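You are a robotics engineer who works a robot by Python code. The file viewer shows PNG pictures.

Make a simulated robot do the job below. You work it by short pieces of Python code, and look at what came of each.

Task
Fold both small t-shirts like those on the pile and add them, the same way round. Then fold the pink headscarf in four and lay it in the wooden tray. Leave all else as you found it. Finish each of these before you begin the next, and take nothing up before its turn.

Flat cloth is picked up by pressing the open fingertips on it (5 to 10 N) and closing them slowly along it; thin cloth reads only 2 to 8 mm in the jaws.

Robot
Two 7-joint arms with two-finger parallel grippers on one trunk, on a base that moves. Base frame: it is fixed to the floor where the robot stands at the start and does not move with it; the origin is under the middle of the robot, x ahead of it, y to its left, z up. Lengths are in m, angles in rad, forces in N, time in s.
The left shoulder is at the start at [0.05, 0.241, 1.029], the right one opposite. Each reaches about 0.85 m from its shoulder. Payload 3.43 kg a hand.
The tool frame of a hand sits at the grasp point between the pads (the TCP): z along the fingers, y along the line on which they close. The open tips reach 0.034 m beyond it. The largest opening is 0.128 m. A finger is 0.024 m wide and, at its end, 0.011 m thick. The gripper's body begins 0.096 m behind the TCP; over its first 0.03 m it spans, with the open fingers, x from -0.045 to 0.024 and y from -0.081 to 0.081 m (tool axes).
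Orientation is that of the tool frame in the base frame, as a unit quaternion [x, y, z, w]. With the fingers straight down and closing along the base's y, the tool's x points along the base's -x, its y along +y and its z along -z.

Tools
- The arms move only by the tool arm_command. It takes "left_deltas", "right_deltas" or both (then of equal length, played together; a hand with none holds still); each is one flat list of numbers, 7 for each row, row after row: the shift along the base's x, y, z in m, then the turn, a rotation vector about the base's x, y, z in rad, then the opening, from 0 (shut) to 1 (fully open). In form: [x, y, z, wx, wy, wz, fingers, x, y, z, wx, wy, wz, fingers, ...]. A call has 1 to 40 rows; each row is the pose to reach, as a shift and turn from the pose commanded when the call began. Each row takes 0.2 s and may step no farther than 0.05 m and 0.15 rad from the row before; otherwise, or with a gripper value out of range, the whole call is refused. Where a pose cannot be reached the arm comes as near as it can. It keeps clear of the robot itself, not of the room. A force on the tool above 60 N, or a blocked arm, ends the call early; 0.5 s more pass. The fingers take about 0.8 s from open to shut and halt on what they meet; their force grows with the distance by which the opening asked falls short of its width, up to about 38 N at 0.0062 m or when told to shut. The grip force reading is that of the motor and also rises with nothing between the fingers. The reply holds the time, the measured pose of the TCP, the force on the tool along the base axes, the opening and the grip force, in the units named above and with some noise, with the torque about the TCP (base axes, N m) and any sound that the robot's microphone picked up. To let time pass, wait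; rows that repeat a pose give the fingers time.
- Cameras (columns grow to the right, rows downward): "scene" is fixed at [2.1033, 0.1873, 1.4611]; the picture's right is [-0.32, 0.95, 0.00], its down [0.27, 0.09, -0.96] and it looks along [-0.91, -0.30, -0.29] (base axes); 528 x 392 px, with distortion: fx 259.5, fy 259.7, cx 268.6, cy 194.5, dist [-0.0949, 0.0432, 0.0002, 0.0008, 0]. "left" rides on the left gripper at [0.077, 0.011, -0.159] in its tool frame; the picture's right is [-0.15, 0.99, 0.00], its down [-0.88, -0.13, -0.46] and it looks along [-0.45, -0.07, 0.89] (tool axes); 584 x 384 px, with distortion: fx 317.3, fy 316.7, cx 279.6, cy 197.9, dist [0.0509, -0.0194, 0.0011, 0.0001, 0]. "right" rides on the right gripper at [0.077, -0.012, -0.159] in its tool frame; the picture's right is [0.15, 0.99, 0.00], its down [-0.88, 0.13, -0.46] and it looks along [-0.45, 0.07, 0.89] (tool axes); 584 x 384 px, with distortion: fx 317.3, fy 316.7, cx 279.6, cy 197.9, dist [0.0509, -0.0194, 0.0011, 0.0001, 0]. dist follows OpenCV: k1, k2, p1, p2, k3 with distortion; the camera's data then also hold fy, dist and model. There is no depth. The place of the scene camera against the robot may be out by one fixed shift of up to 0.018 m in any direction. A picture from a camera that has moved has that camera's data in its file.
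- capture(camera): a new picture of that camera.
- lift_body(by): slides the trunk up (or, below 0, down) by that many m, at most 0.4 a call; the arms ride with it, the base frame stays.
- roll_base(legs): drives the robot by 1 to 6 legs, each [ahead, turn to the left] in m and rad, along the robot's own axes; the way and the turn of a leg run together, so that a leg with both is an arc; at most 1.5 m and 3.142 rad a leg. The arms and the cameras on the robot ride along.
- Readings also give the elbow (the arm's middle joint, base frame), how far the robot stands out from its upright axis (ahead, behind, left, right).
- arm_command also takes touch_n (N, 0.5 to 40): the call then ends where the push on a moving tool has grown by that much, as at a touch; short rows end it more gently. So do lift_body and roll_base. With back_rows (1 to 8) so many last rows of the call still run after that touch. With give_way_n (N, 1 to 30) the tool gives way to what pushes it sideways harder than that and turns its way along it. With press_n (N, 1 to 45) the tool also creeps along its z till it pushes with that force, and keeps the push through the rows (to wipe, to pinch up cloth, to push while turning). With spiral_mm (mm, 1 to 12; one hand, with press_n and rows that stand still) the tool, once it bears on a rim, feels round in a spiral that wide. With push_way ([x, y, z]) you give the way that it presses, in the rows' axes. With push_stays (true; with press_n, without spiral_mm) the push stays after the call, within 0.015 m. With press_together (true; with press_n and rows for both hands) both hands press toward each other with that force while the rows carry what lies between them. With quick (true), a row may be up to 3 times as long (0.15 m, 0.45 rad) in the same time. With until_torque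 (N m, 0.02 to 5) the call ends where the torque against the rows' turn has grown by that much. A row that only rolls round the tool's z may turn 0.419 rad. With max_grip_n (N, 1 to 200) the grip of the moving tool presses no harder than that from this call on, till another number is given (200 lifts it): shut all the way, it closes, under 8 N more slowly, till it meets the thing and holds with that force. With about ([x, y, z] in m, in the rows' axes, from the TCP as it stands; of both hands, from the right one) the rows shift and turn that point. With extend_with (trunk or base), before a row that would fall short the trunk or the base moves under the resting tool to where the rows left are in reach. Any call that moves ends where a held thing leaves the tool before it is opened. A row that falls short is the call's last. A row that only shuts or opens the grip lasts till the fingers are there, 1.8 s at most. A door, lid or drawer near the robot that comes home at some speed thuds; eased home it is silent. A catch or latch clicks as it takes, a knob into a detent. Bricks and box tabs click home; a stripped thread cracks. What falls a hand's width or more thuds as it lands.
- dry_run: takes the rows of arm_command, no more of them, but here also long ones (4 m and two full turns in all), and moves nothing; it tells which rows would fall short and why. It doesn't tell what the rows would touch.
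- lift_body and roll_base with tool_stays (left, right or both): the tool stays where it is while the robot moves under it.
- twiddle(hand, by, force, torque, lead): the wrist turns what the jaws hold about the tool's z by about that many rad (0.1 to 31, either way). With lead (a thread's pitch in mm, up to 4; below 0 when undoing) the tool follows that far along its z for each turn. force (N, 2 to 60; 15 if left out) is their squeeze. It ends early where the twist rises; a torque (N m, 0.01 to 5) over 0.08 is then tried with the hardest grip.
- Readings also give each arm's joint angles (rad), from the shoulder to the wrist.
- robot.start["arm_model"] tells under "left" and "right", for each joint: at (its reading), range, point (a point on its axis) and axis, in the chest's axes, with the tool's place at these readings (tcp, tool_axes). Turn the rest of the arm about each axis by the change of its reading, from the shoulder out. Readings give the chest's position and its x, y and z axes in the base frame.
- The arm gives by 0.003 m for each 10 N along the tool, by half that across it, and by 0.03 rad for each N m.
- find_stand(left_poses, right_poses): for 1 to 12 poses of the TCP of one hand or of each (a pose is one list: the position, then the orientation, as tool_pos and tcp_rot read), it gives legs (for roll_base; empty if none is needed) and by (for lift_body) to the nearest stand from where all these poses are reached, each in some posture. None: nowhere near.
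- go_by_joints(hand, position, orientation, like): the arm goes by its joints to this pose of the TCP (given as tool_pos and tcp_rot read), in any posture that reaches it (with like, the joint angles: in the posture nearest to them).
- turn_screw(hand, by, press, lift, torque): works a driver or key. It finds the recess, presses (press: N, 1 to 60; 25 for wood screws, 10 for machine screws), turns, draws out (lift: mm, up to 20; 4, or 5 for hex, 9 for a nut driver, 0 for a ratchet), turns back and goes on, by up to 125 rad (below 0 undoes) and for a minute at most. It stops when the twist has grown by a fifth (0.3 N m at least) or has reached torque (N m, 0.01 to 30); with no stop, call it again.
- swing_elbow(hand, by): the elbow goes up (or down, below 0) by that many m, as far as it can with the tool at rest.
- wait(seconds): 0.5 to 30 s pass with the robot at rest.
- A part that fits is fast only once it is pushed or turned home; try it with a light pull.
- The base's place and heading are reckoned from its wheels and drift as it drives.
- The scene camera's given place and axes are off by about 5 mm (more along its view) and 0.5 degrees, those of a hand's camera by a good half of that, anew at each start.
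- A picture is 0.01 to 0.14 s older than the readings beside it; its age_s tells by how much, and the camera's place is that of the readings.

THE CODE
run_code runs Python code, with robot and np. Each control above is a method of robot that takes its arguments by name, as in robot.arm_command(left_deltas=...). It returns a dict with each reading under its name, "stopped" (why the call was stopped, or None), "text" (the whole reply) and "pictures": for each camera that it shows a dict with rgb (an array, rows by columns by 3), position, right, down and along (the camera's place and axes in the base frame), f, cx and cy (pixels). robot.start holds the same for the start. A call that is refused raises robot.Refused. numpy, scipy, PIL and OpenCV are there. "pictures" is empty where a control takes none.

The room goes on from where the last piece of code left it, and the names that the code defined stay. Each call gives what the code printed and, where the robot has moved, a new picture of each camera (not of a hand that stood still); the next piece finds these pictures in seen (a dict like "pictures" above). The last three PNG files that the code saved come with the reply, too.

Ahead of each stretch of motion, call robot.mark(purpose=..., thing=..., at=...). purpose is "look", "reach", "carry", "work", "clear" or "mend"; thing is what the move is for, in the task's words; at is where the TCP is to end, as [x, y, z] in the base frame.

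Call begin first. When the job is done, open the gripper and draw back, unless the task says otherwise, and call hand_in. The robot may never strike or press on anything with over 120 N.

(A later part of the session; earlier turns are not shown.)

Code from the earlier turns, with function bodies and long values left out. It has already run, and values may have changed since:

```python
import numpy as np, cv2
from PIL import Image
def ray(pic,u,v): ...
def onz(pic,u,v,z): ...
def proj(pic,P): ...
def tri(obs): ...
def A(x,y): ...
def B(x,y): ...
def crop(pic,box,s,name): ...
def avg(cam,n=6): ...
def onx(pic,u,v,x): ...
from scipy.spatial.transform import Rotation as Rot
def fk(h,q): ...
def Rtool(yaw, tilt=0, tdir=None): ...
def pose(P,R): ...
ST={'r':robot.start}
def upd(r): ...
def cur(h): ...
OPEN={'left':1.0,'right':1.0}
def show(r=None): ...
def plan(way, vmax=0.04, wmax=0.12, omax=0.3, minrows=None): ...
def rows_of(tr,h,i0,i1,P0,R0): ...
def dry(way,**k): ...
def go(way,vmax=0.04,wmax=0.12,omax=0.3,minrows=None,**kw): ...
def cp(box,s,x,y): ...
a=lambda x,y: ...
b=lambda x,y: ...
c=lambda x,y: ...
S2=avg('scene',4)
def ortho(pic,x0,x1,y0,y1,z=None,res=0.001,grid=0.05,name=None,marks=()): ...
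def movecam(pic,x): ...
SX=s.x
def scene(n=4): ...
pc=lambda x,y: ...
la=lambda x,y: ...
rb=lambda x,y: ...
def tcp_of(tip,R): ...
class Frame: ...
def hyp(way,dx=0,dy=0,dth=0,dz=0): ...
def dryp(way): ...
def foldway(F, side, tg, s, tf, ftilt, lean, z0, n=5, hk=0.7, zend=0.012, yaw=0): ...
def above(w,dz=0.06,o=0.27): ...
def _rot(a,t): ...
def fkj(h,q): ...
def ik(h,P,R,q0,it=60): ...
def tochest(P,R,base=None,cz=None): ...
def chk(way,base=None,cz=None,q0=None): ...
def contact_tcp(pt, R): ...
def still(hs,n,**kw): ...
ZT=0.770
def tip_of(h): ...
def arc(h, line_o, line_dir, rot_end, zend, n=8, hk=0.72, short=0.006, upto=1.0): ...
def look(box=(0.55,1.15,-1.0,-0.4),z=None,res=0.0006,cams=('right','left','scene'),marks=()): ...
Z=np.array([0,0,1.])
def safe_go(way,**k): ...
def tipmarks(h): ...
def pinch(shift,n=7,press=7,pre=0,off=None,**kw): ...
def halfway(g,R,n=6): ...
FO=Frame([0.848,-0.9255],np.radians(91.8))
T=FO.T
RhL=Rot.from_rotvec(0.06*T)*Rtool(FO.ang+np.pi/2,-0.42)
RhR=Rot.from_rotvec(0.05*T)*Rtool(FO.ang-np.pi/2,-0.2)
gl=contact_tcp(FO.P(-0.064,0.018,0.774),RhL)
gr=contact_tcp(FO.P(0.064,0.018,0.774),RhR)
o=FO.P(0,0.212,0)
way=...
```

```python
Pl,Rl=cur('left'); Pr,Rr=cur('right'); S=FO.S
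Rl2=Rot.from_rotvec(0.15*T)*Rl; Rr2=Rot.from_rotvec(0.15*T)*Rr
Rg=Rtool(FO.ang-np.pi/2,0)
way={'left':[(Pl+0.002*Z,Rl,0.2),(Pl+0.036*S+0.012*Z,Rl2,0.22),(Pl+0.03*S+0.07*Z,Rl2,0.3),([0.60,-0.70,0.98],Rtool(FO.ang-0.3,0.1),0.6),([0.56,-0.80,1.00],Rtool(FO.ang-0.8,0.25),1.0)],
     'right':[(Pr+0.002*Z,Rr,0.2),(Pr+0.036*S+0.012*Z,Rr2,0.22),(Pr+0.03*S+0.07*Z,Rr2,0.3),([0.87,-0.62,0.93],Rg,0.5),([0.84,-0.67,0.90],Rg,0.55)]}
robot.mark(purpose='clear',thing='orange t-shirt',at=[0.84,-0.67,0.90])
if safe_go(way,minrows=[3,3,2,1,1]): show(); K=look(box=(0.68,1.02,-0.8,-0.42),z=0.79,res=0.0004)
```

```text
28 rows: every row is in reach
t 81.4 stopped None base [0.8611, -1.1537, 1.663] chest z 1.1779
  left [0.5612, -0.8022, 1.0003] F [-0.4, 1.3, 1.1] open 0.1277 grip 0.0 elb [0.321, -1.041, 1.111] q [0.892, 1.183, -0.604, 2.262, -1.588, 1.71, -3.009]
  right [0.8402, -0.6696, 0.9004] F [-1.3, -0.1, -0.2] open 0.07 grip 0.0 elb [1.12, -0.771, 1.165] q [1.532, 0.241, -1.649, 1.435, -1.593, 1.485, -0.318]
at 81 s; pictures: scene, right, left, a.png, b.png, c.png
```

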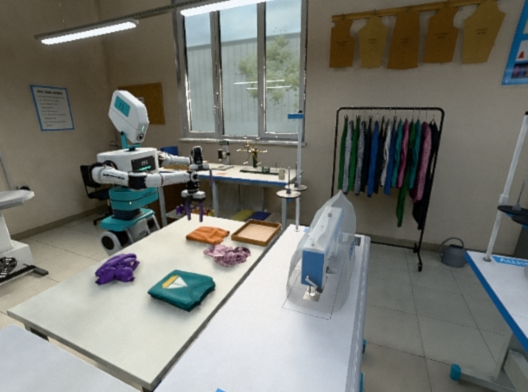

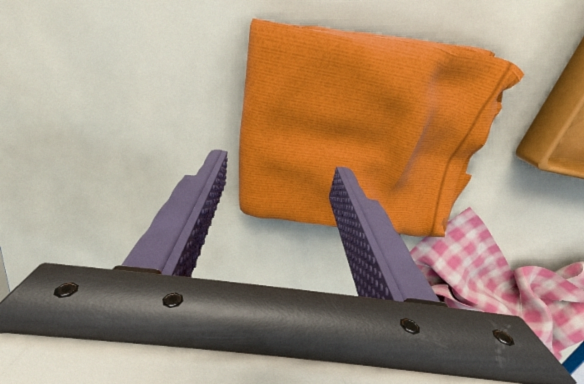

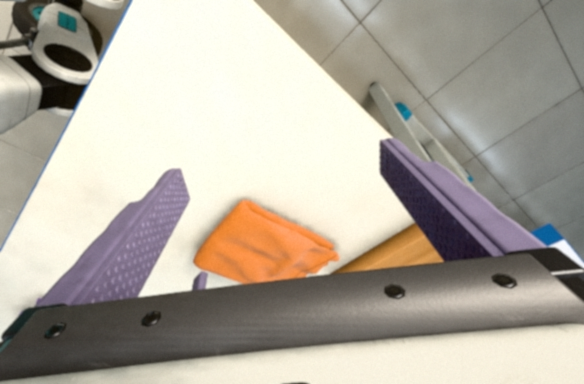

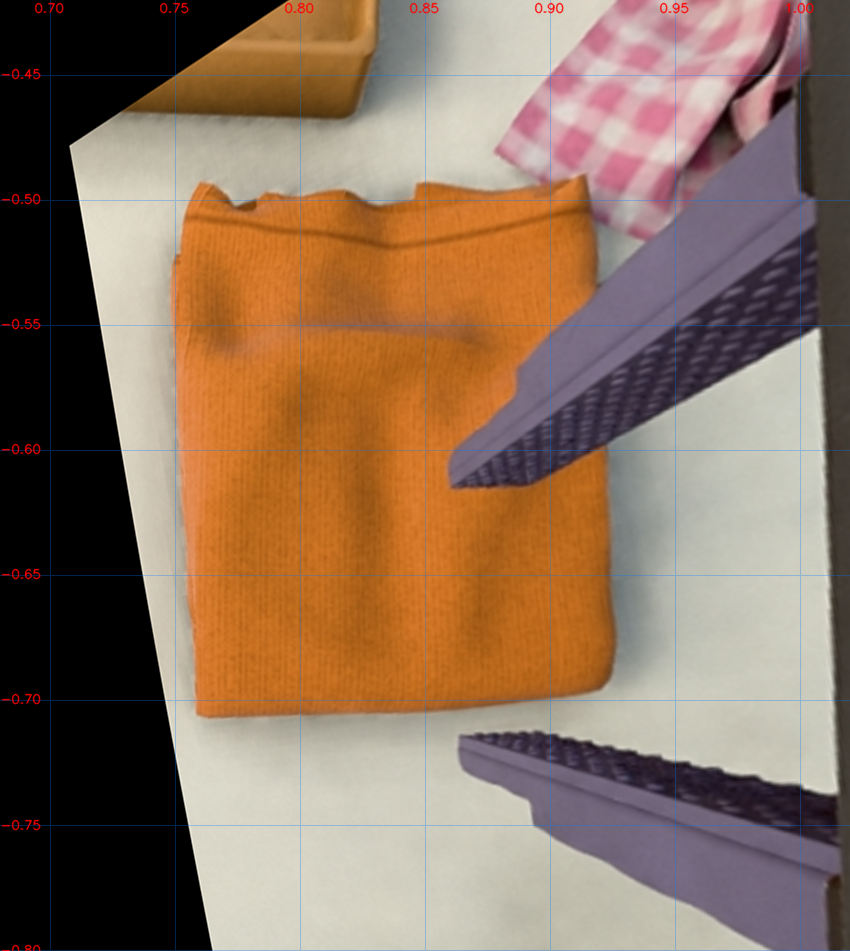

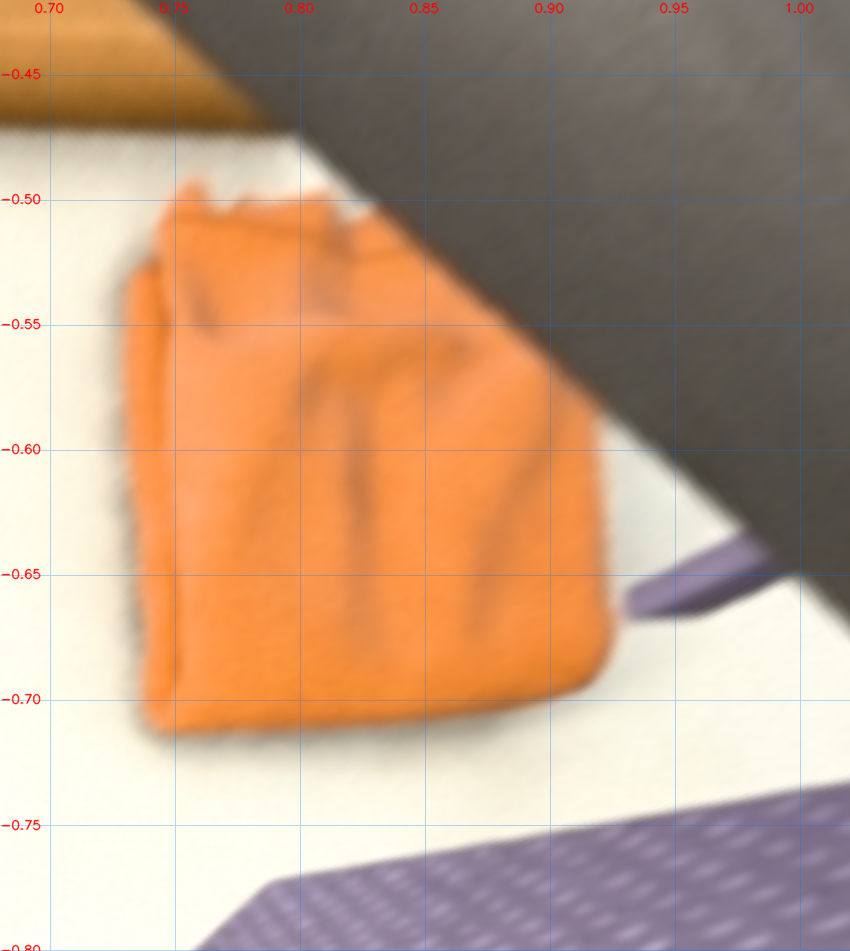

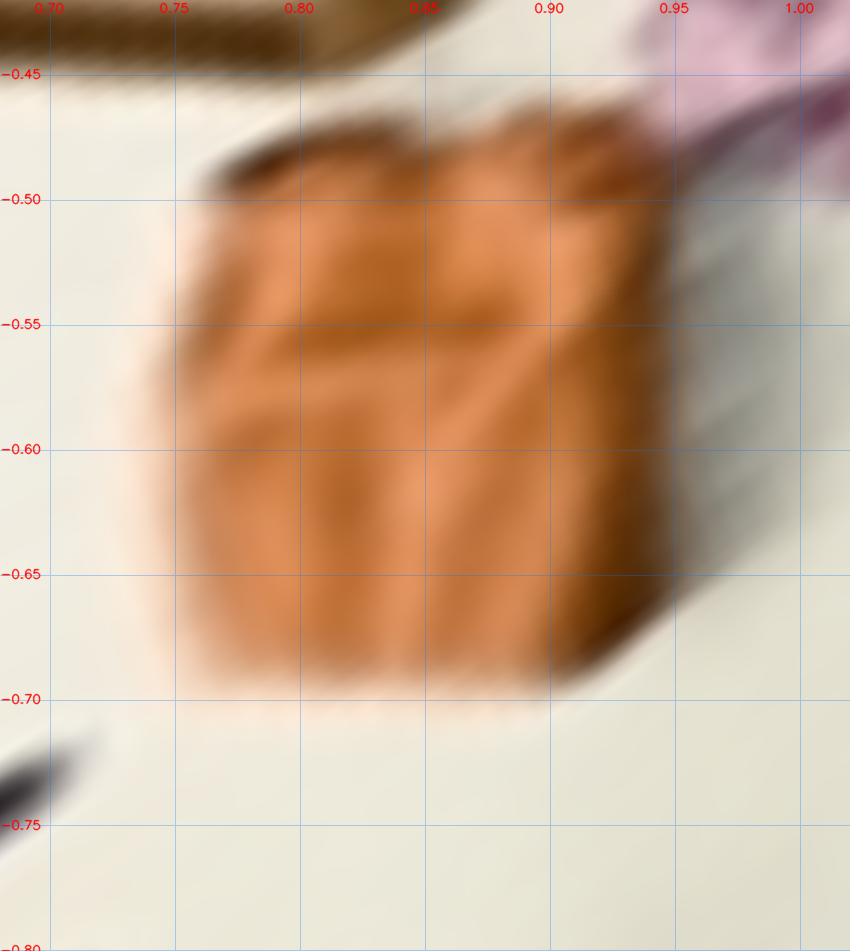

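```python
FP=Frame([0.8385,-0.7045],np.radians(92.3)); T=FP.T; S=FP.S      # fold edge middle of the packet
FQ=Frame([1.312,-0.515],np.radians(91)); ZP=0.802                 # near edge middle of the pile
Rg=Rot.from_rotvec(0.1*T)*Rtool(FP.ang-np.pi/2,0)
g=tcp_of(FP.P(0,0.021,0.775),Rg)
def Rh(yaw,tilt,F): return Rot.from_rotvec(tilt*F.T)*Rtool(yaw,0)
y0=FP.ang-np.pi/2; y1=FQ.ang-1.5*np.pi
carry=[(tcp_of(FP.P(0,0.06,0.86),Rg),Rg,0),(tcp_of(FP.P(0.0,0.09,0.98),Rh(y0,0.1,FP)),Rh(y0,0.1,FP),0)]
for pt,yw,tl in (([0.93,-0.64,1.03],y0-0.7,0.1),([1.05,-0.62,1.04],y0-1.6,0.15),([1.18,-0.55,1.04],y0-2.5,0.35),([1.28,-0.44,1.02],y1+0.1,0.7),(FQ.P(0,0.135,1.0),y1,0.87)):
    R_=Rh(yw,tl,FQ); carry.append((tcp_of(pt,R_),R_,0))
R_=Rh(y1,0.87,FQ); lay=[(tcp_of(FQ.P(0,s_,z_),R_),R_,0) for s_,z_ in((0.13,0.95),(0.08,0.89),(0.047,0.82))]
way={'right':[(g,Rg,0.43)]+carry+lay}
chk(way); dry(way)
```

```text
0  r e=0.000 mg=0.63(j2) q=[ 1.4  0.2 -1.8  1.5 -1.8  1.3 -0.2]
1  r e=0.000 mg=0.59(j6) q=[ 1.5  0.2 -1.7  1.4 -1.7  1.4 -0.3]
2  r e=0.000 mg=0.41(j6) q=[ 1.7  0.2 -1.6  1.3 -1.5  1.6 -0.4]
3  r e=0.000 mg=0.35(j6) q=[ 1.8  0.5 -1.6  1.6 -1.4  1.7  0.3]
4  r e=0.000 mg=0.35(j6) q=[ 1.9  0.8 -1.6  1.7 -1.4  1.7  0.9]
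5  r e=0.000 mg=0.52(j6) q=[ 1.9  1.  -1.6  1.6 -1.6  1.5  1.5]
6  r e=0.000 mg=0.94(j3) q=[ 1.7  1.1 -1.6  1.3 -1.7  1.   1.8]
7  r e=0.000 mg=0.95(j3) q=[ 1.6  1.  -1.6  1.1 -1.7  0.7  1.8]
8  r e=0.000 mg=0.92(j3) q=[ 1.5  1.1 -1.6  1.1 -1.7  0.6  1.8]
9  r e=0.000 mg=0.85(j3) q=[ 1.4  1.2 -1.7  1.3 -2.   0.4  2.1]
10  r e=0.000 mg=0.57(j5) q=[ 1.2  1.2 -1.7  1.4 -2.3  0.3  2.4]
58 rows: right hand would fall short: row 35 (row 35: the arm is stretched; short by 0.042 m and 4.974 rad; another posture of the arm reaches the last pose; with extend_with the robot looks for a place from which the rows are in reach)
at 81 s; pictures: scene
```

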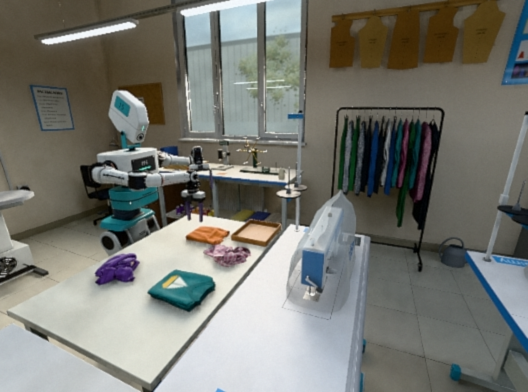

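```python
_last={}
def rows_of(tr,h,i0,i1,P0,R0):
    Ps,Rs,os_=tr[h]; L=[]
    # continuous rotation vectors from the chunk's start
    j0=_last.get('j0',0); prev=np.zeros(3); rv={}
    for i in range(j0,i1):
        v=(Rs[i]*R0.inv()).as_rotvec(); n=np.linalg.norm(v)
        if n>1e-6:
            v2=v*(1-2*np.pi/n)
            if np.linalg.norm(v2-prev)<np.linalg.norm(v-prev): v=v2
        prev=v; rv[i]=v
    for i in range(i0,i1): L+=list(Ps[i]-P0)+list(rv[i])+[float(np.clip(os_[i],0,1))]
    return [float(x) for x in L]
def go(way,vmax=0.04,wmax=0.12,omax=0.3,minrows=None,**kw):
    tr=plan(way,vmax,wmax,omax,minrows); N=len(next(iter(tr.values()))[0])
    nch=int(np.ceil(N/40)); cuts=np.linspace(0,N,nch+1).round().astype(int)
    base={h:cur(h) for h in tr}
    for i0,i1 in zip(cuts[:-1],cuts[1:]):
        _last['j0']=i0
        a={h+'_deltas':rows_of(tr,h,i0,i1,*base[h]) for h in tr}
        _last['j0']=0
        r=upd(robot.arm_command(**a,**kw))
        for h in tr: OPEN[h]=float(tr[h][2][i1-1]); base[h]=(tr[h][0][i1-1],tr[h][1][i1-1])
        if r['stopped']: print('STOPPED',r['stopped']); break
    for h in tr:
        e=np.linalg.norm(cur(h)[0]-tr[h][0][-1])
        if e>0.006 and not r['stopped'] and 'press_n' not in kw: print('short',h,round(e,4))
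    return r
dry(way)
robot.mark(purpose='reach',thing='folded orange t-shirt',at=list(map(float,g)))
go({'right':[(g+0.045*Z,Rg,0.45),(g+0.012*Z,Rg,0.45)]},vmax=[0.03,0.015])
r=still(['right'],4,press_n=7,push_way=[0,0,-1]); show(); print(tip_of('right'))
```

```text
58 rows: every row is in reach
t 83.7 stopped None base [0.8611, -1.1537, 1.663] chest z 1.178
  left [0.5613, -0.8024, 1.0004] F [-0.4, 0.8, 0.9] open 0.1277 grip 0.1 elb [0.321, -1.041, 1.111] q [0.894, 1.183, -0.606, 2.26, -1.588, 1.71, -3.009]
  right [0.8378, -0.6876, 0.8097] F [-0.6, -1.6, 4.6] open 0.0581 grip 0.0 elb [1.123, -0.776, 1.122] q [1.398, 0.248, -1.777, 1.536, -1.843, 1.299, -0.157]
[ 0.8375 -0.6839  0.7759]
at 84 s; pictures: scene, right
```

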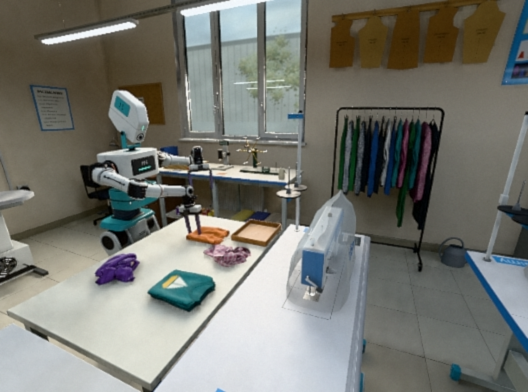

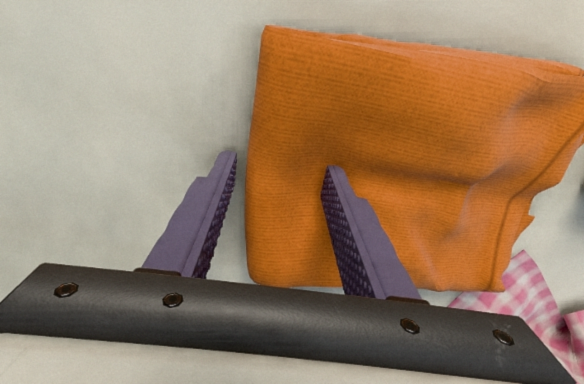

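```python
pinch({'right':0.023*S},n=8,pre=1); show()
K1=avg('right',2); crop(K1,(100,0,584,330),2.5,'a.png')
```

```text
t 86.3 stopped None base [0.8611, -1.1537, 1.663] chest z 1.1779
  left [0.5613, -0.8027, 1.0004] F [-0.3, 0.9, 0.7] open 0.1277 grip 0.0 elb [0.321, -1.041, 1.111] q [0.894, 1.183, -0.606, 2.26, -1.588, 1.71, -3.009]
  right [0.8354, -0.6649, 0.8129] F [-0.6, -2.5, 7.1] open 0.0098 grip 38.2 elb [1.117, -0.776, 1.122] q [1.4, 0.229, -1.758, 1.44, -1.81, 1.288, -0.244]
at 86 s; pictures: scene, right, a.png
```

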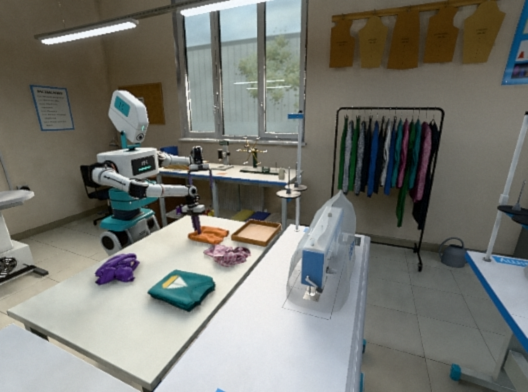

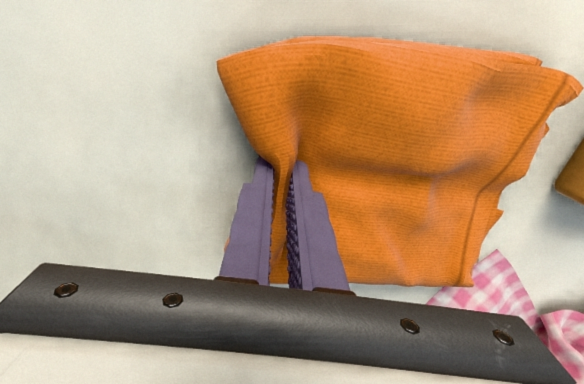

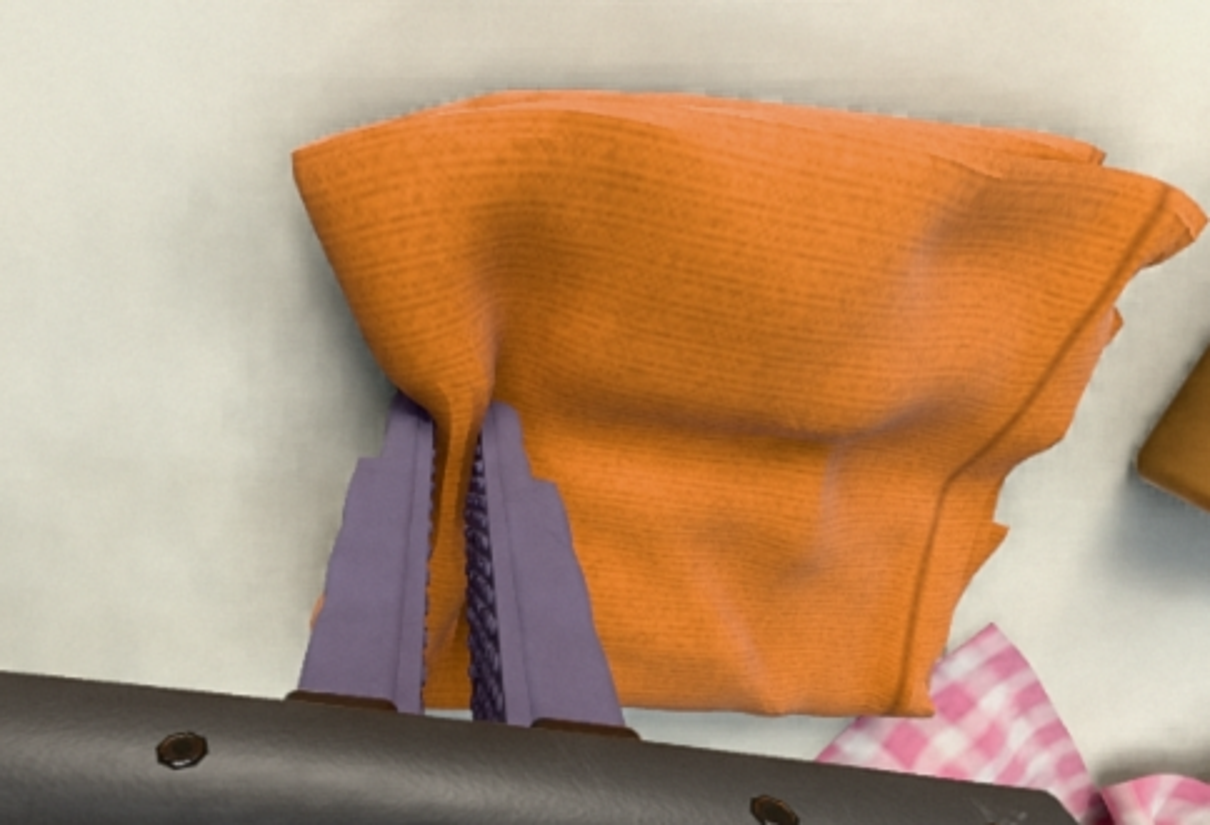

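```python
robot.mark(purpose='carry',thing='folded orange t-shirt to the pile',at=list(map(float,lay[-1][0])))
go({'right':carry[:2]},vmax=0.03); show()
crop(scene(),(170,170,260,260),10,'a.png')
```

```text
t 88.2 stopped None base [0.8611, -1.1537, 1.663] chest z 1.1779
  left [0.5613, -0.8021, 1.0002] F [-0.4, 1.1, 1.0] open 0.1277 grip 0.1 elb [0.321, -1.041, 1.111] q [0.894, 1.183, -0.606, 2.26, -1.588, 1.71, -3.009]
  right [0.8365, -0.6181, 1.0099] F [-1.4, -0.1, -2.9] open 0.0095 grip 37.4 elb [1.105, -0.773, 1.22] q [1.705, 0.192, -1.557, 1.278, -1.548, 1.613, -0.435]
at 88 s; pictures: scene, right, a.png
```

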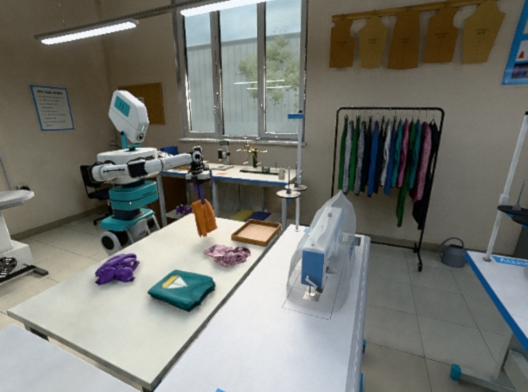

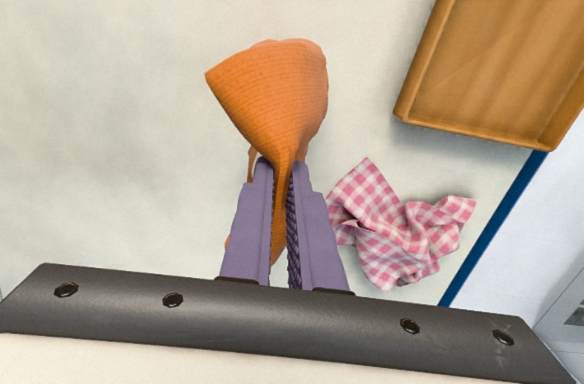

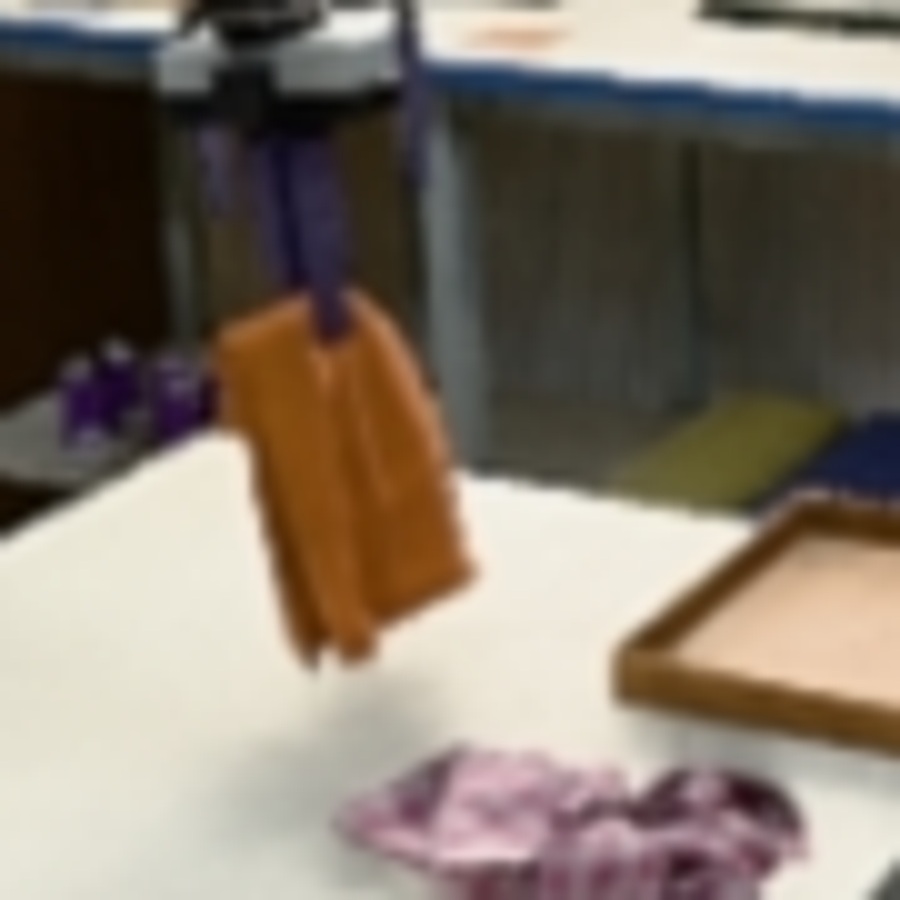

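```python
way={'right':carry[2:]}
if safe_go(way,vmax=0.035): show()
SS=scene(); crop(SS,(140,200,250,320),9,'a.png')
K1=avg('right',2)
print(proj(SS,[tip_of('right'),FQ.P(0.088,0.21,ZP),FQ.P(-0.088,0.21,ZP)]))
```

```text
29 rows: every row is in reach
t 97.0 stopped None base [0.8611, -1.1537, 1.663] chest z 1.1777
  left [0.5611, -0.8021, 1.0002] F [0.4, 1.4, 0.0] open 0.1277 grip 0.1 elb [0.321, -1.0399, 1.111] q [0.894, 1.183, -0.606, 2.26, -1.588, 1.71, -3.009]
  right [1.3104, -0.4049, 1.0214] F [-1.9, 1.5, -2.2] open 0.0073 grip 29.8 elb [1.335, -0.885, 1.172] q [1.532, 1.045, -1.52, 1.094, -1.745, 0.717, 1.765]
[[184.6936 241.206 ]
 [193.5181 304.7558]
 [217.3751 277.5163]]
at 97 s; pictures: scene, right, a.png
```

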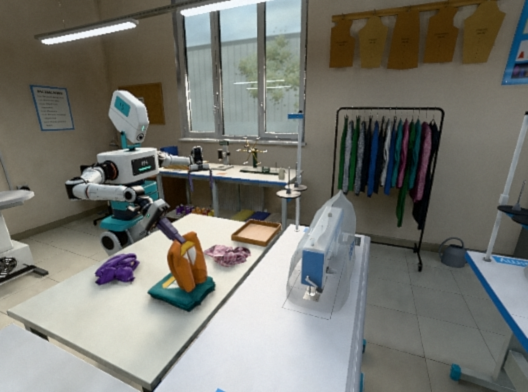

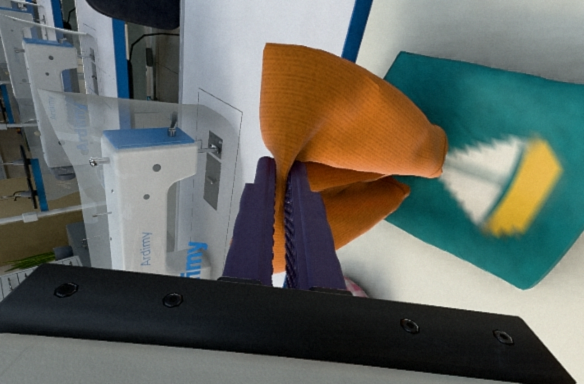

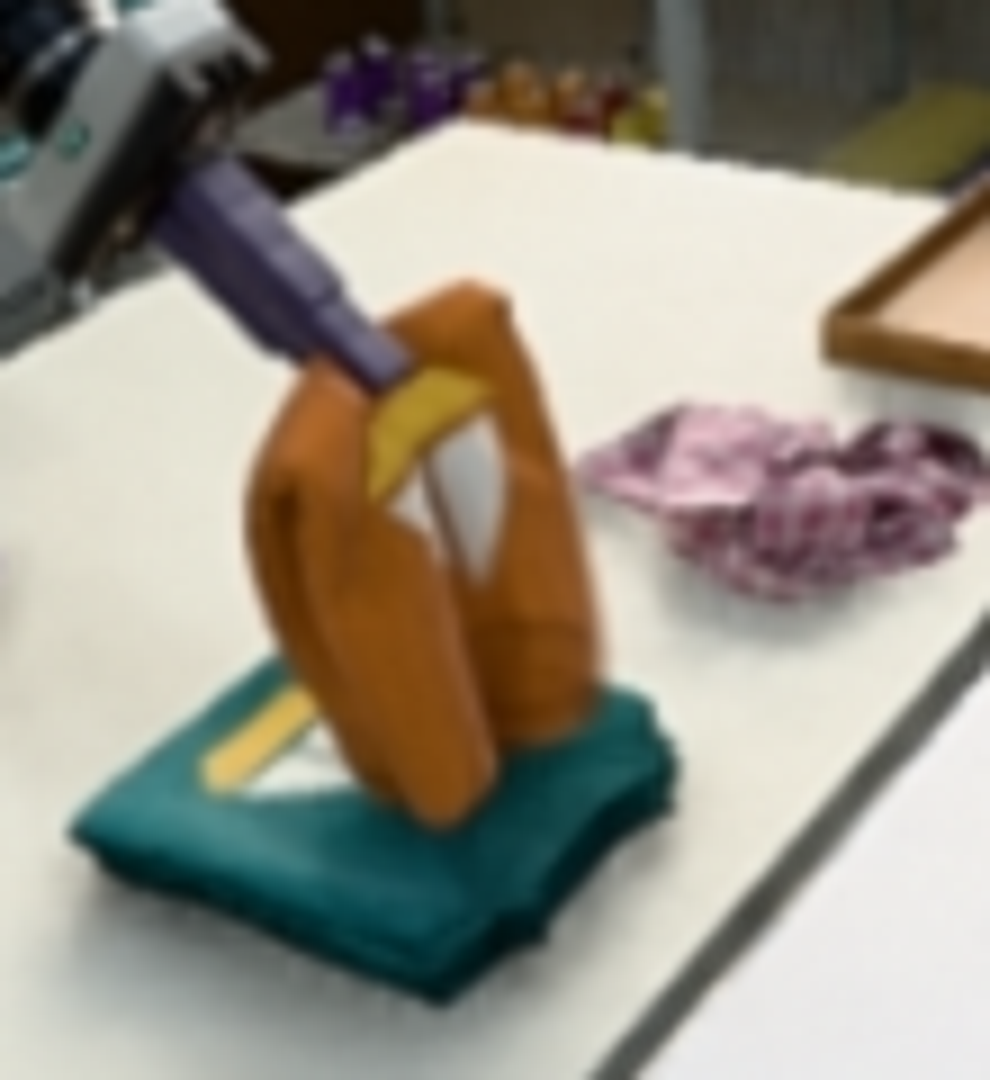

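```python
crop(K1,(220,20,584,310),3.5,'a.png')
s9=lambda x,y:cp((140,200),9,x,y)
print(tri([(SS,*s9(440,828)),(K1,440,150)]))
print(tri([(SS,*s9(290,470)),(K1,266,45)]))
for nm,(x,y) in {'bl':(590,720),'topl':(480,282)}.items(): print(nm,[onx(SS,*s9(x,y),xx) for xx in (1.24,1.27)])
print(tri([(SS,*s9(150+0,810)),(K1,528,288)]), onz(K1,528,288,ZP),onz(K1,402,52,ZP),onz(K1,440,160,ZP))
```

```text
(array([ 1.3073, -0.3885,  0.7745]), [array([ 0.7, -0.5]), array([ 2.8, -1.7])])
(array([ 1.3881, -0.3664,  1.006 ]), [array([ 1.9, -1.9]), array([ 12.2, -11.1])])
bl [array([ 1.24  , -0.3542,  0.7933]), array([ 1.27  , -0.333 ,  0.8181])]
topl [array([ 1.24  , -0.3904,  1.0092]), array([ 1.27  , -0.3678,  1.0257])]
(array([ 1.2656, -0.5337,  0.7653]), [array([ 10.9, -10. ]), array([ 67.4, -36. ])]) [ 1.2237 -0.5116  0.802 ] [ 1.3906 -0.3229  0.802 ] [ 1.3018 -0.4003  0.802 ]
at 97 s; pictures: a.png
```

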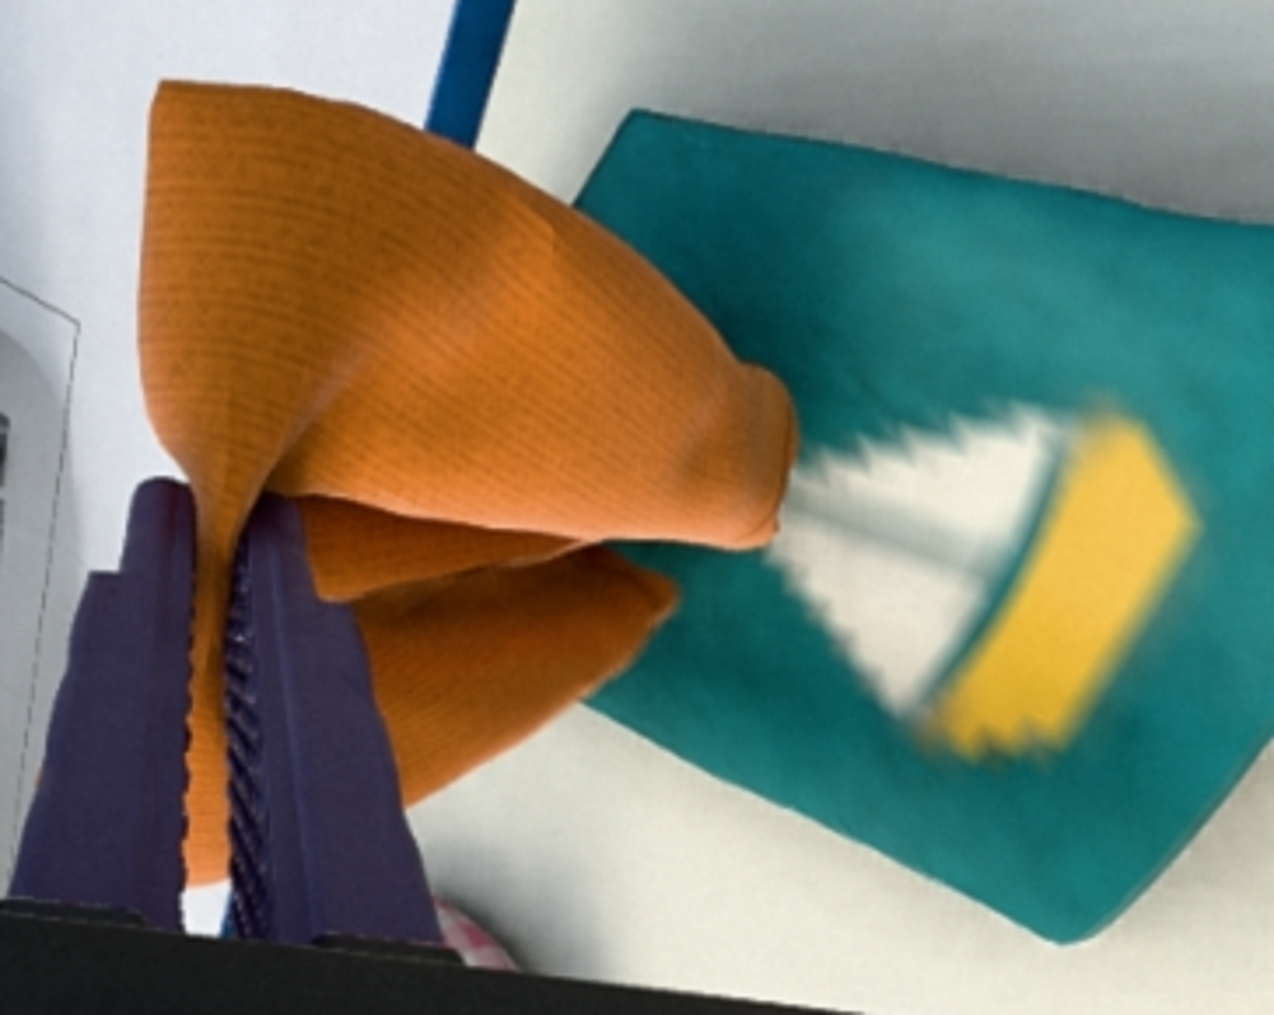

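```python
def rob(x,y,z,b=None):
    b=ST['r']['robot x, y, heading'] if b is None else b
    return np.array([b[0]+x*np.cos(b[2])-y*np.sin(b[2]),b[1]+x*np.sin(b[2])+y*np.cos(b[2]),z])
def overlay(pic,box,s,lines,name):
    im=np.array(Image.fromarray(pic['rgb']).crop(box).resize((int((box[2]-box[0])*s),int((box[3]-box[1])*s)),Image.BICUBIC))
    for pts,col in lines:
        uv=(proj(pic,pts)+0.5-np.array(box[:2]))*s
        cv2.polylines(im,[uv.astype(np.int32)],False,col,1,cv2.LINE_AA)
    Image.fromarray(im).save(name)
def rbox(x0,x1,w,z,b=None): return [rob(x0,-w,z,b),rob(x1,-w,z,b),rob(x1,w,z,b),rob(x0,w,z,b),rob(x0,-w,z,b)]
b2=[0.8551,-1.3068,1.561]; S2c=movecam(S2,SX)
overlay(S2c,(70,160,170,270),10,[(rbox(-0.1,0.1,0.15,0.77,b2),(255,0,0)),(rbox(-0.1,0.1,0.15,0.9,b2),(255,255,0)),(rbox(-0.1,0.1,0.15,0.6,b2),(0,255,0))],'a.png')
overlay(SS,(85,170,185,270),10,[(rbox(-0.1,0.1,0.15,0.77),(255,0,0))],'b.png')
```

```text
at 97 s; pictures: a.png, b.png
```

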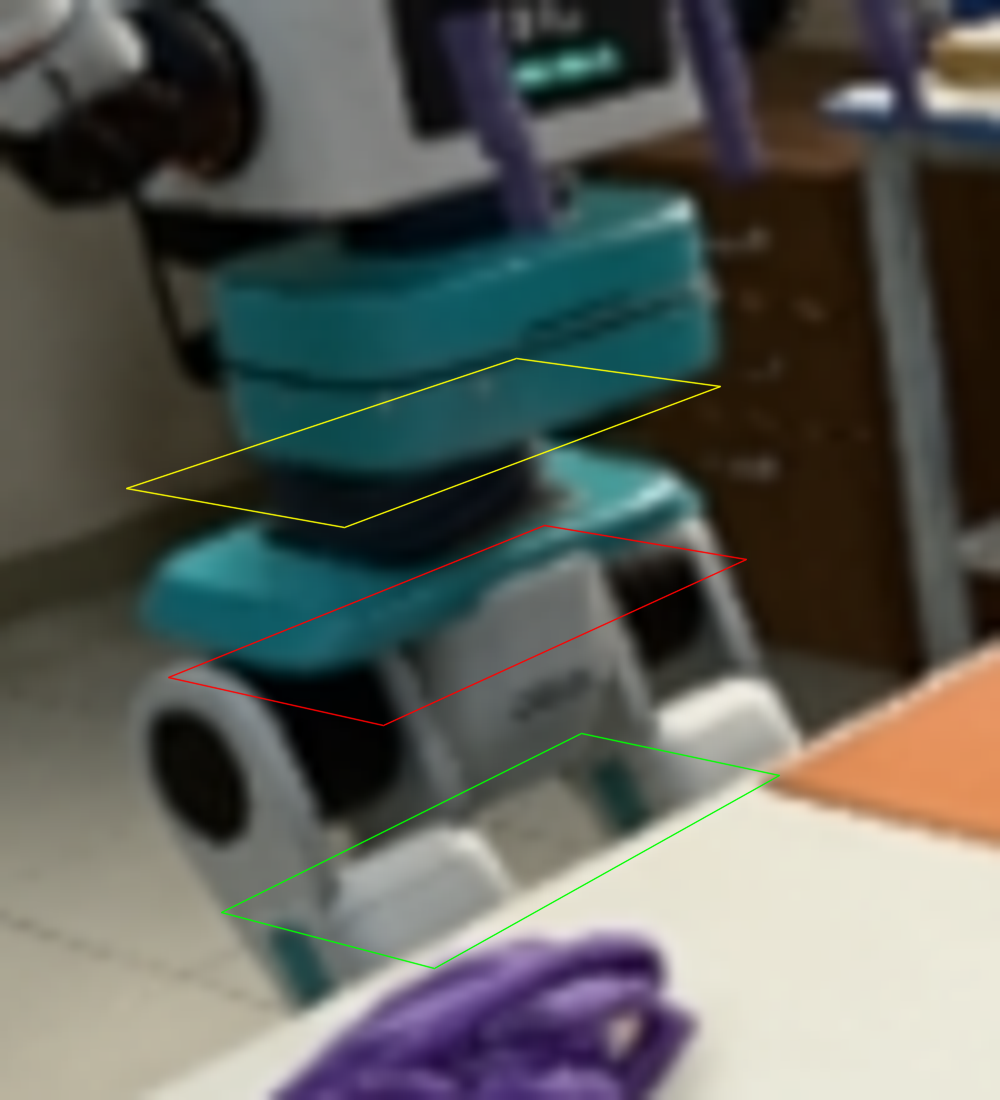

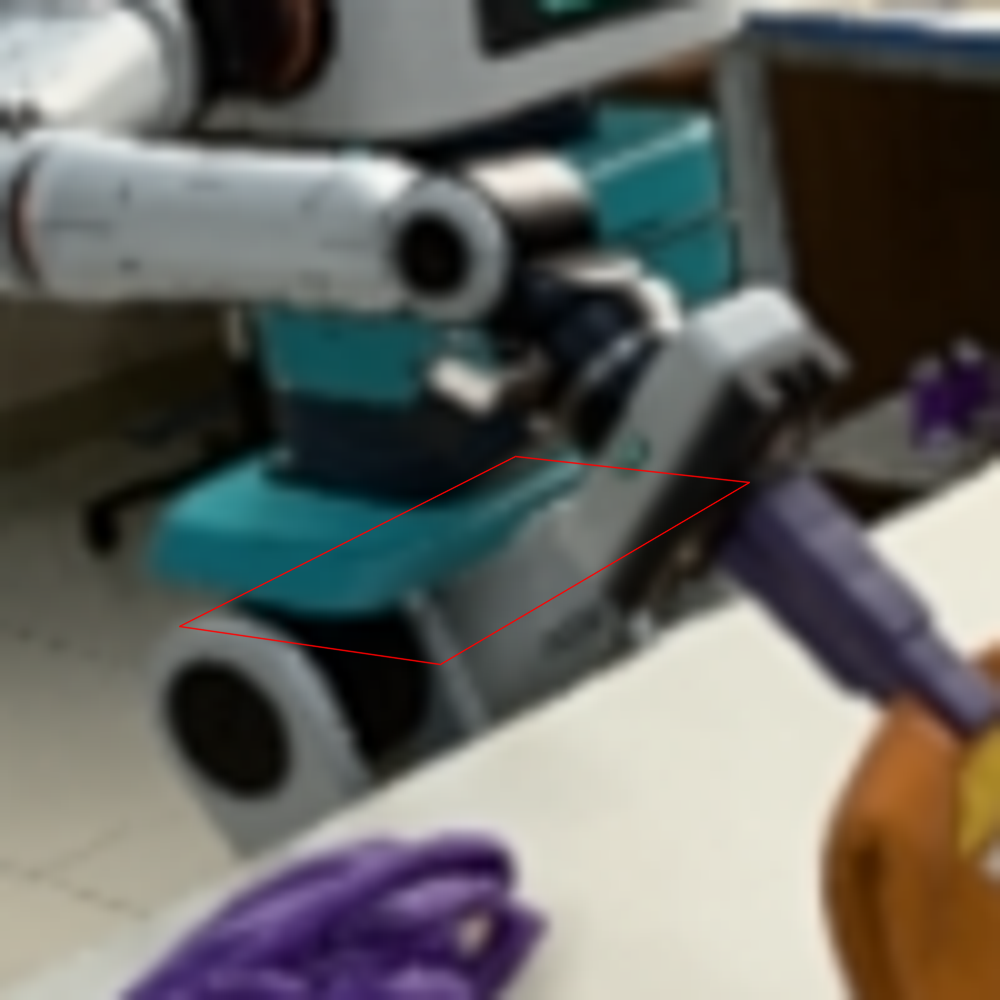

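```python
robot.mark(purpose='mend',thing='folded orange t-shirt, let it hang flat over the pile',at=[1.26,-0.44,1.06])
R_=Rh(y1,0.05,FQ)
way={'right':[(tcp_of([1.27,-0.53,1.03],R_),R_,0)]}
chk(way)
if safe_go(way,vmax=0.03):
    upd(robot.roll_base(legs=[[0.10,0]])); show()
    SS=scene(); crop(SS,(130,190,240,320),9,'a.png')
```

```text
0  r e=0.000 mg=0.31(j6) q=[ 1.9  0.8 -1.7  0.8 -1.5  1.7  1.6]
7 rows: every row is in reach
t 103.9 stopped stopped in leg 1: the robot was blocked (the scanner: something stands in the base's way); the commanded pose is now the measured one base [0.8508, -1.0794, 1.663] chest z 1.1777
  left [0.5539, -0.7272, 1.0002] F [0.5, 2.1, 0.1] open 0.1277 grip 0.1 elb [0.314, -0.966, 1.11] q [0.894, 1.183, -0.606, 2.26, -1.588, 1.71, -3.009]
  right [1.2619, -0.4564, 1.0641] F [-1.3, 0.1, -1.0] open 0.0073 grip 28.6 elb [1.271, -0.761, 1.231] q [1.799, 0.791, -1.564, 0.794, -1.576, 1.752, 1.651]
at 104 s; pictures: scene, right, left, a.png
```

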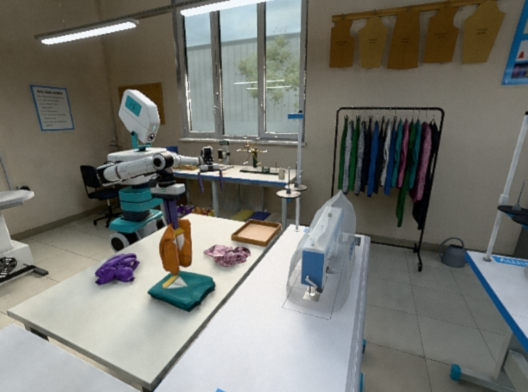

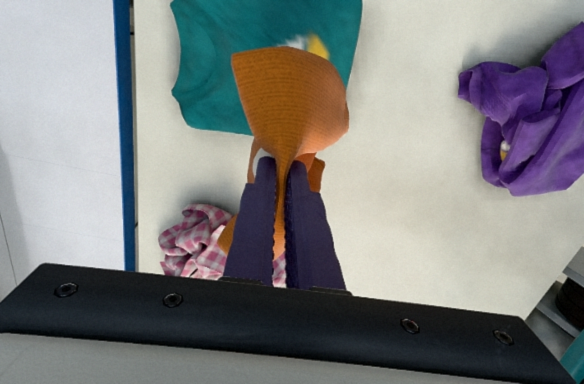

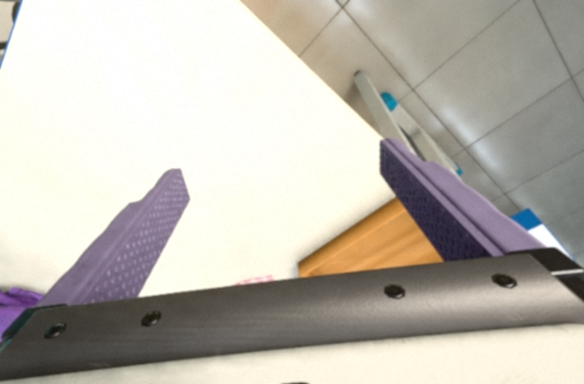

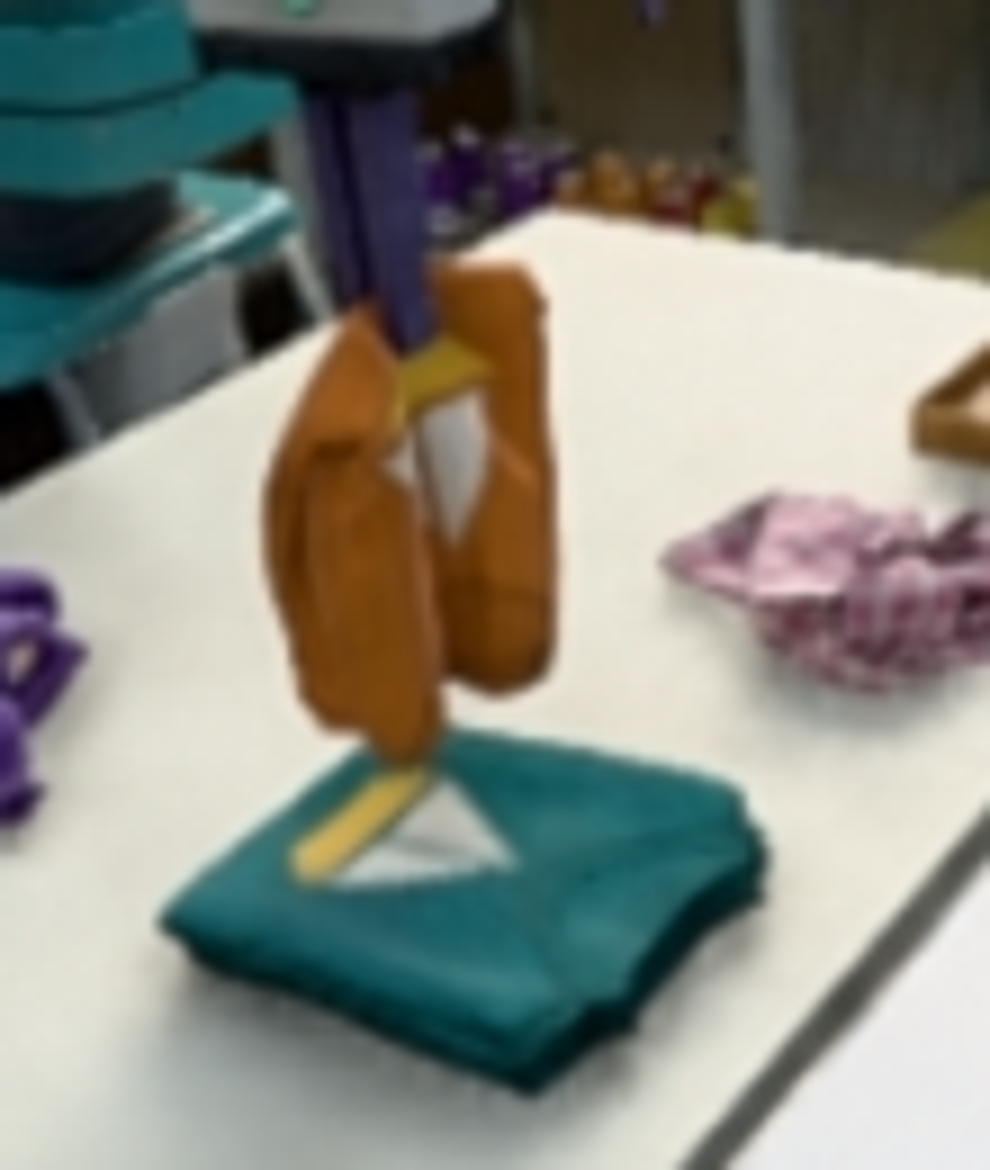

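```python
robot.mark(purpose='mend',thing='folded orange t-shirt, draw it out flat on the table',at=[1.07,-0.82,0.82])
upd(robot.roll_base(legs=[[-0.10,0]]))
W=[]
for y_,z_,tl,x_ in ((-0.57,1.02,0.08,1.12),(-0.572,0.945,0.1,1.07),(-0.62,0.885,0.2,1.07),(-0.70,0.828,0.4,1.07),(-0.76,0.80,0.55,1.07),(-0.80,0.793,0.6,1.07)):
    R_=Rh(y1,tl,FQ); W.append((tcp_of([x_,y_,z_],R_),R_,0))
way={'right':W}; chk(way)
if safe_go(way,vmax=0.03):
    show(); SS=scene(); crop(SS,(120,190,230,290),9,'a.png'); K1=avg('right',2); ortho(K1,0.9,1.25,-0.9,-0.55,z=0.79,res=0.0004,name='b.png')
```

```text
0  r e=0.000 mg=0.34(j6) q=[ 1.8  0.7 -1.6  1.2 -1.5  1.7  2.1]
1  r e=0.000 mg=0.50(j6) q=[ 1.7  0.7 -1.7  1.3 -1.5  1.5  2.3]
2  r e=0.000 mg=0.49(j7) q=[ 1.6  0.9 -1.7  1.7 -1.7  1.3  2.5]
3  r e=0.000 mg=0.19(j7) q=[ 1.1  1.1 -1.4  2.2 -2.3  1.4  2.8]
4  r e=0.000 mg=0.07(j5) q=[ 0.3  1.  -0.9  2.4 -2.8  1.5  2.8]
5  r e=0.082 mg=0.00(j4) q=[ 0.1  1.1 -0.9  2.5 -2.9  1.5  2.9]
18 rows: right hand would fall short: row 18 (row 18: joint 4, 5, 7 at its end (1 is at the shoulder); short by 0.02 m and 0.035 rad; the last pose is in reach with the trunk moved by 0.05 m; with extend_with the robot looks for a place from which the rows are in reach)
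NOT RUN
at 105 s; pictures: scene, right, left
```

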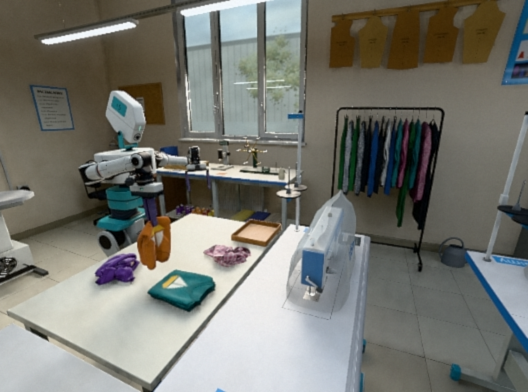

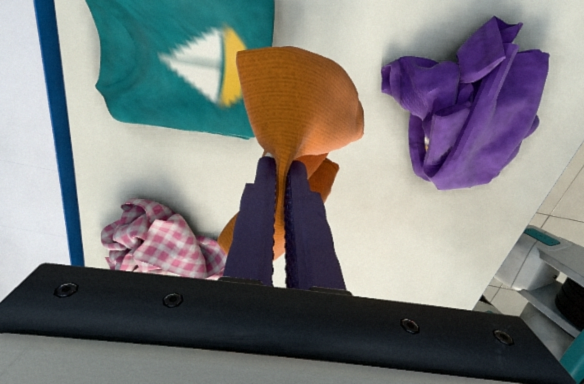

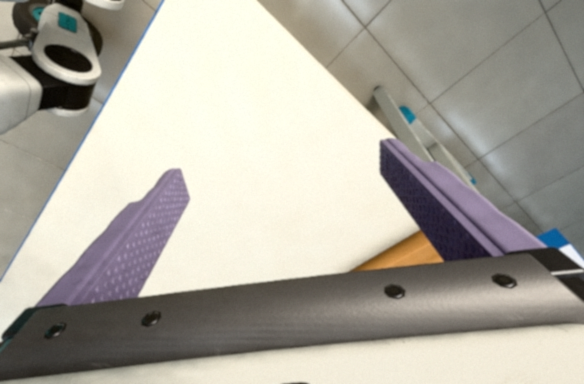

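```python
PV1=avg('right',4)
W=[]
for y_,z_,tl,x_ in ((-0.57,1.02,0.08,1.12),(-0.572,0.945,0.1,1.07),(-0.62,0.885,0.2,1.07),(-0.70,0.826,0.35,1.07),(-0.765,0.795,0.42,1.07)):
    R_=Rh(y1,tl,FQ); W.append((tcp_of([x_,y_,z_],R_),R_,0))
way={'right':W}
if safe_go(way,vmax=0.03):
    show(); SS=scene(); crop(SS,(120,190,230,290),9,'a.png'); K1=avg('right',2); ortho(K1,0.9,1.25,-0.9,-0.55,z=0.79,res=0.0004,name='b.png')
```

```text
17 rows: every row is in reach
t 112.1 stopped None base [0.8621, -1.1761, 1.662] chest z 1.1776
  left [0.5623, -0.8261, 1.0003] F [0.7, 0.2, 1.3] open 0.1277 grip 0.0 elb [0.323, -1.065, 1.11] q [0.895, 1.183, -0.606, 2.26, -1.588, 1.71, -3.009]
  right [1.07, -0.7795, 0.8267] F [-0.8, -0.3, 0.3] open 0.007 grip 28.4 elb [1.357, -0.954, 1.104] q [1.044, 1.148, -1.58, 2.372, -2.501, 1.314, 3.007]
at 112 s; pictures: scene, right, a.png, b.png
```

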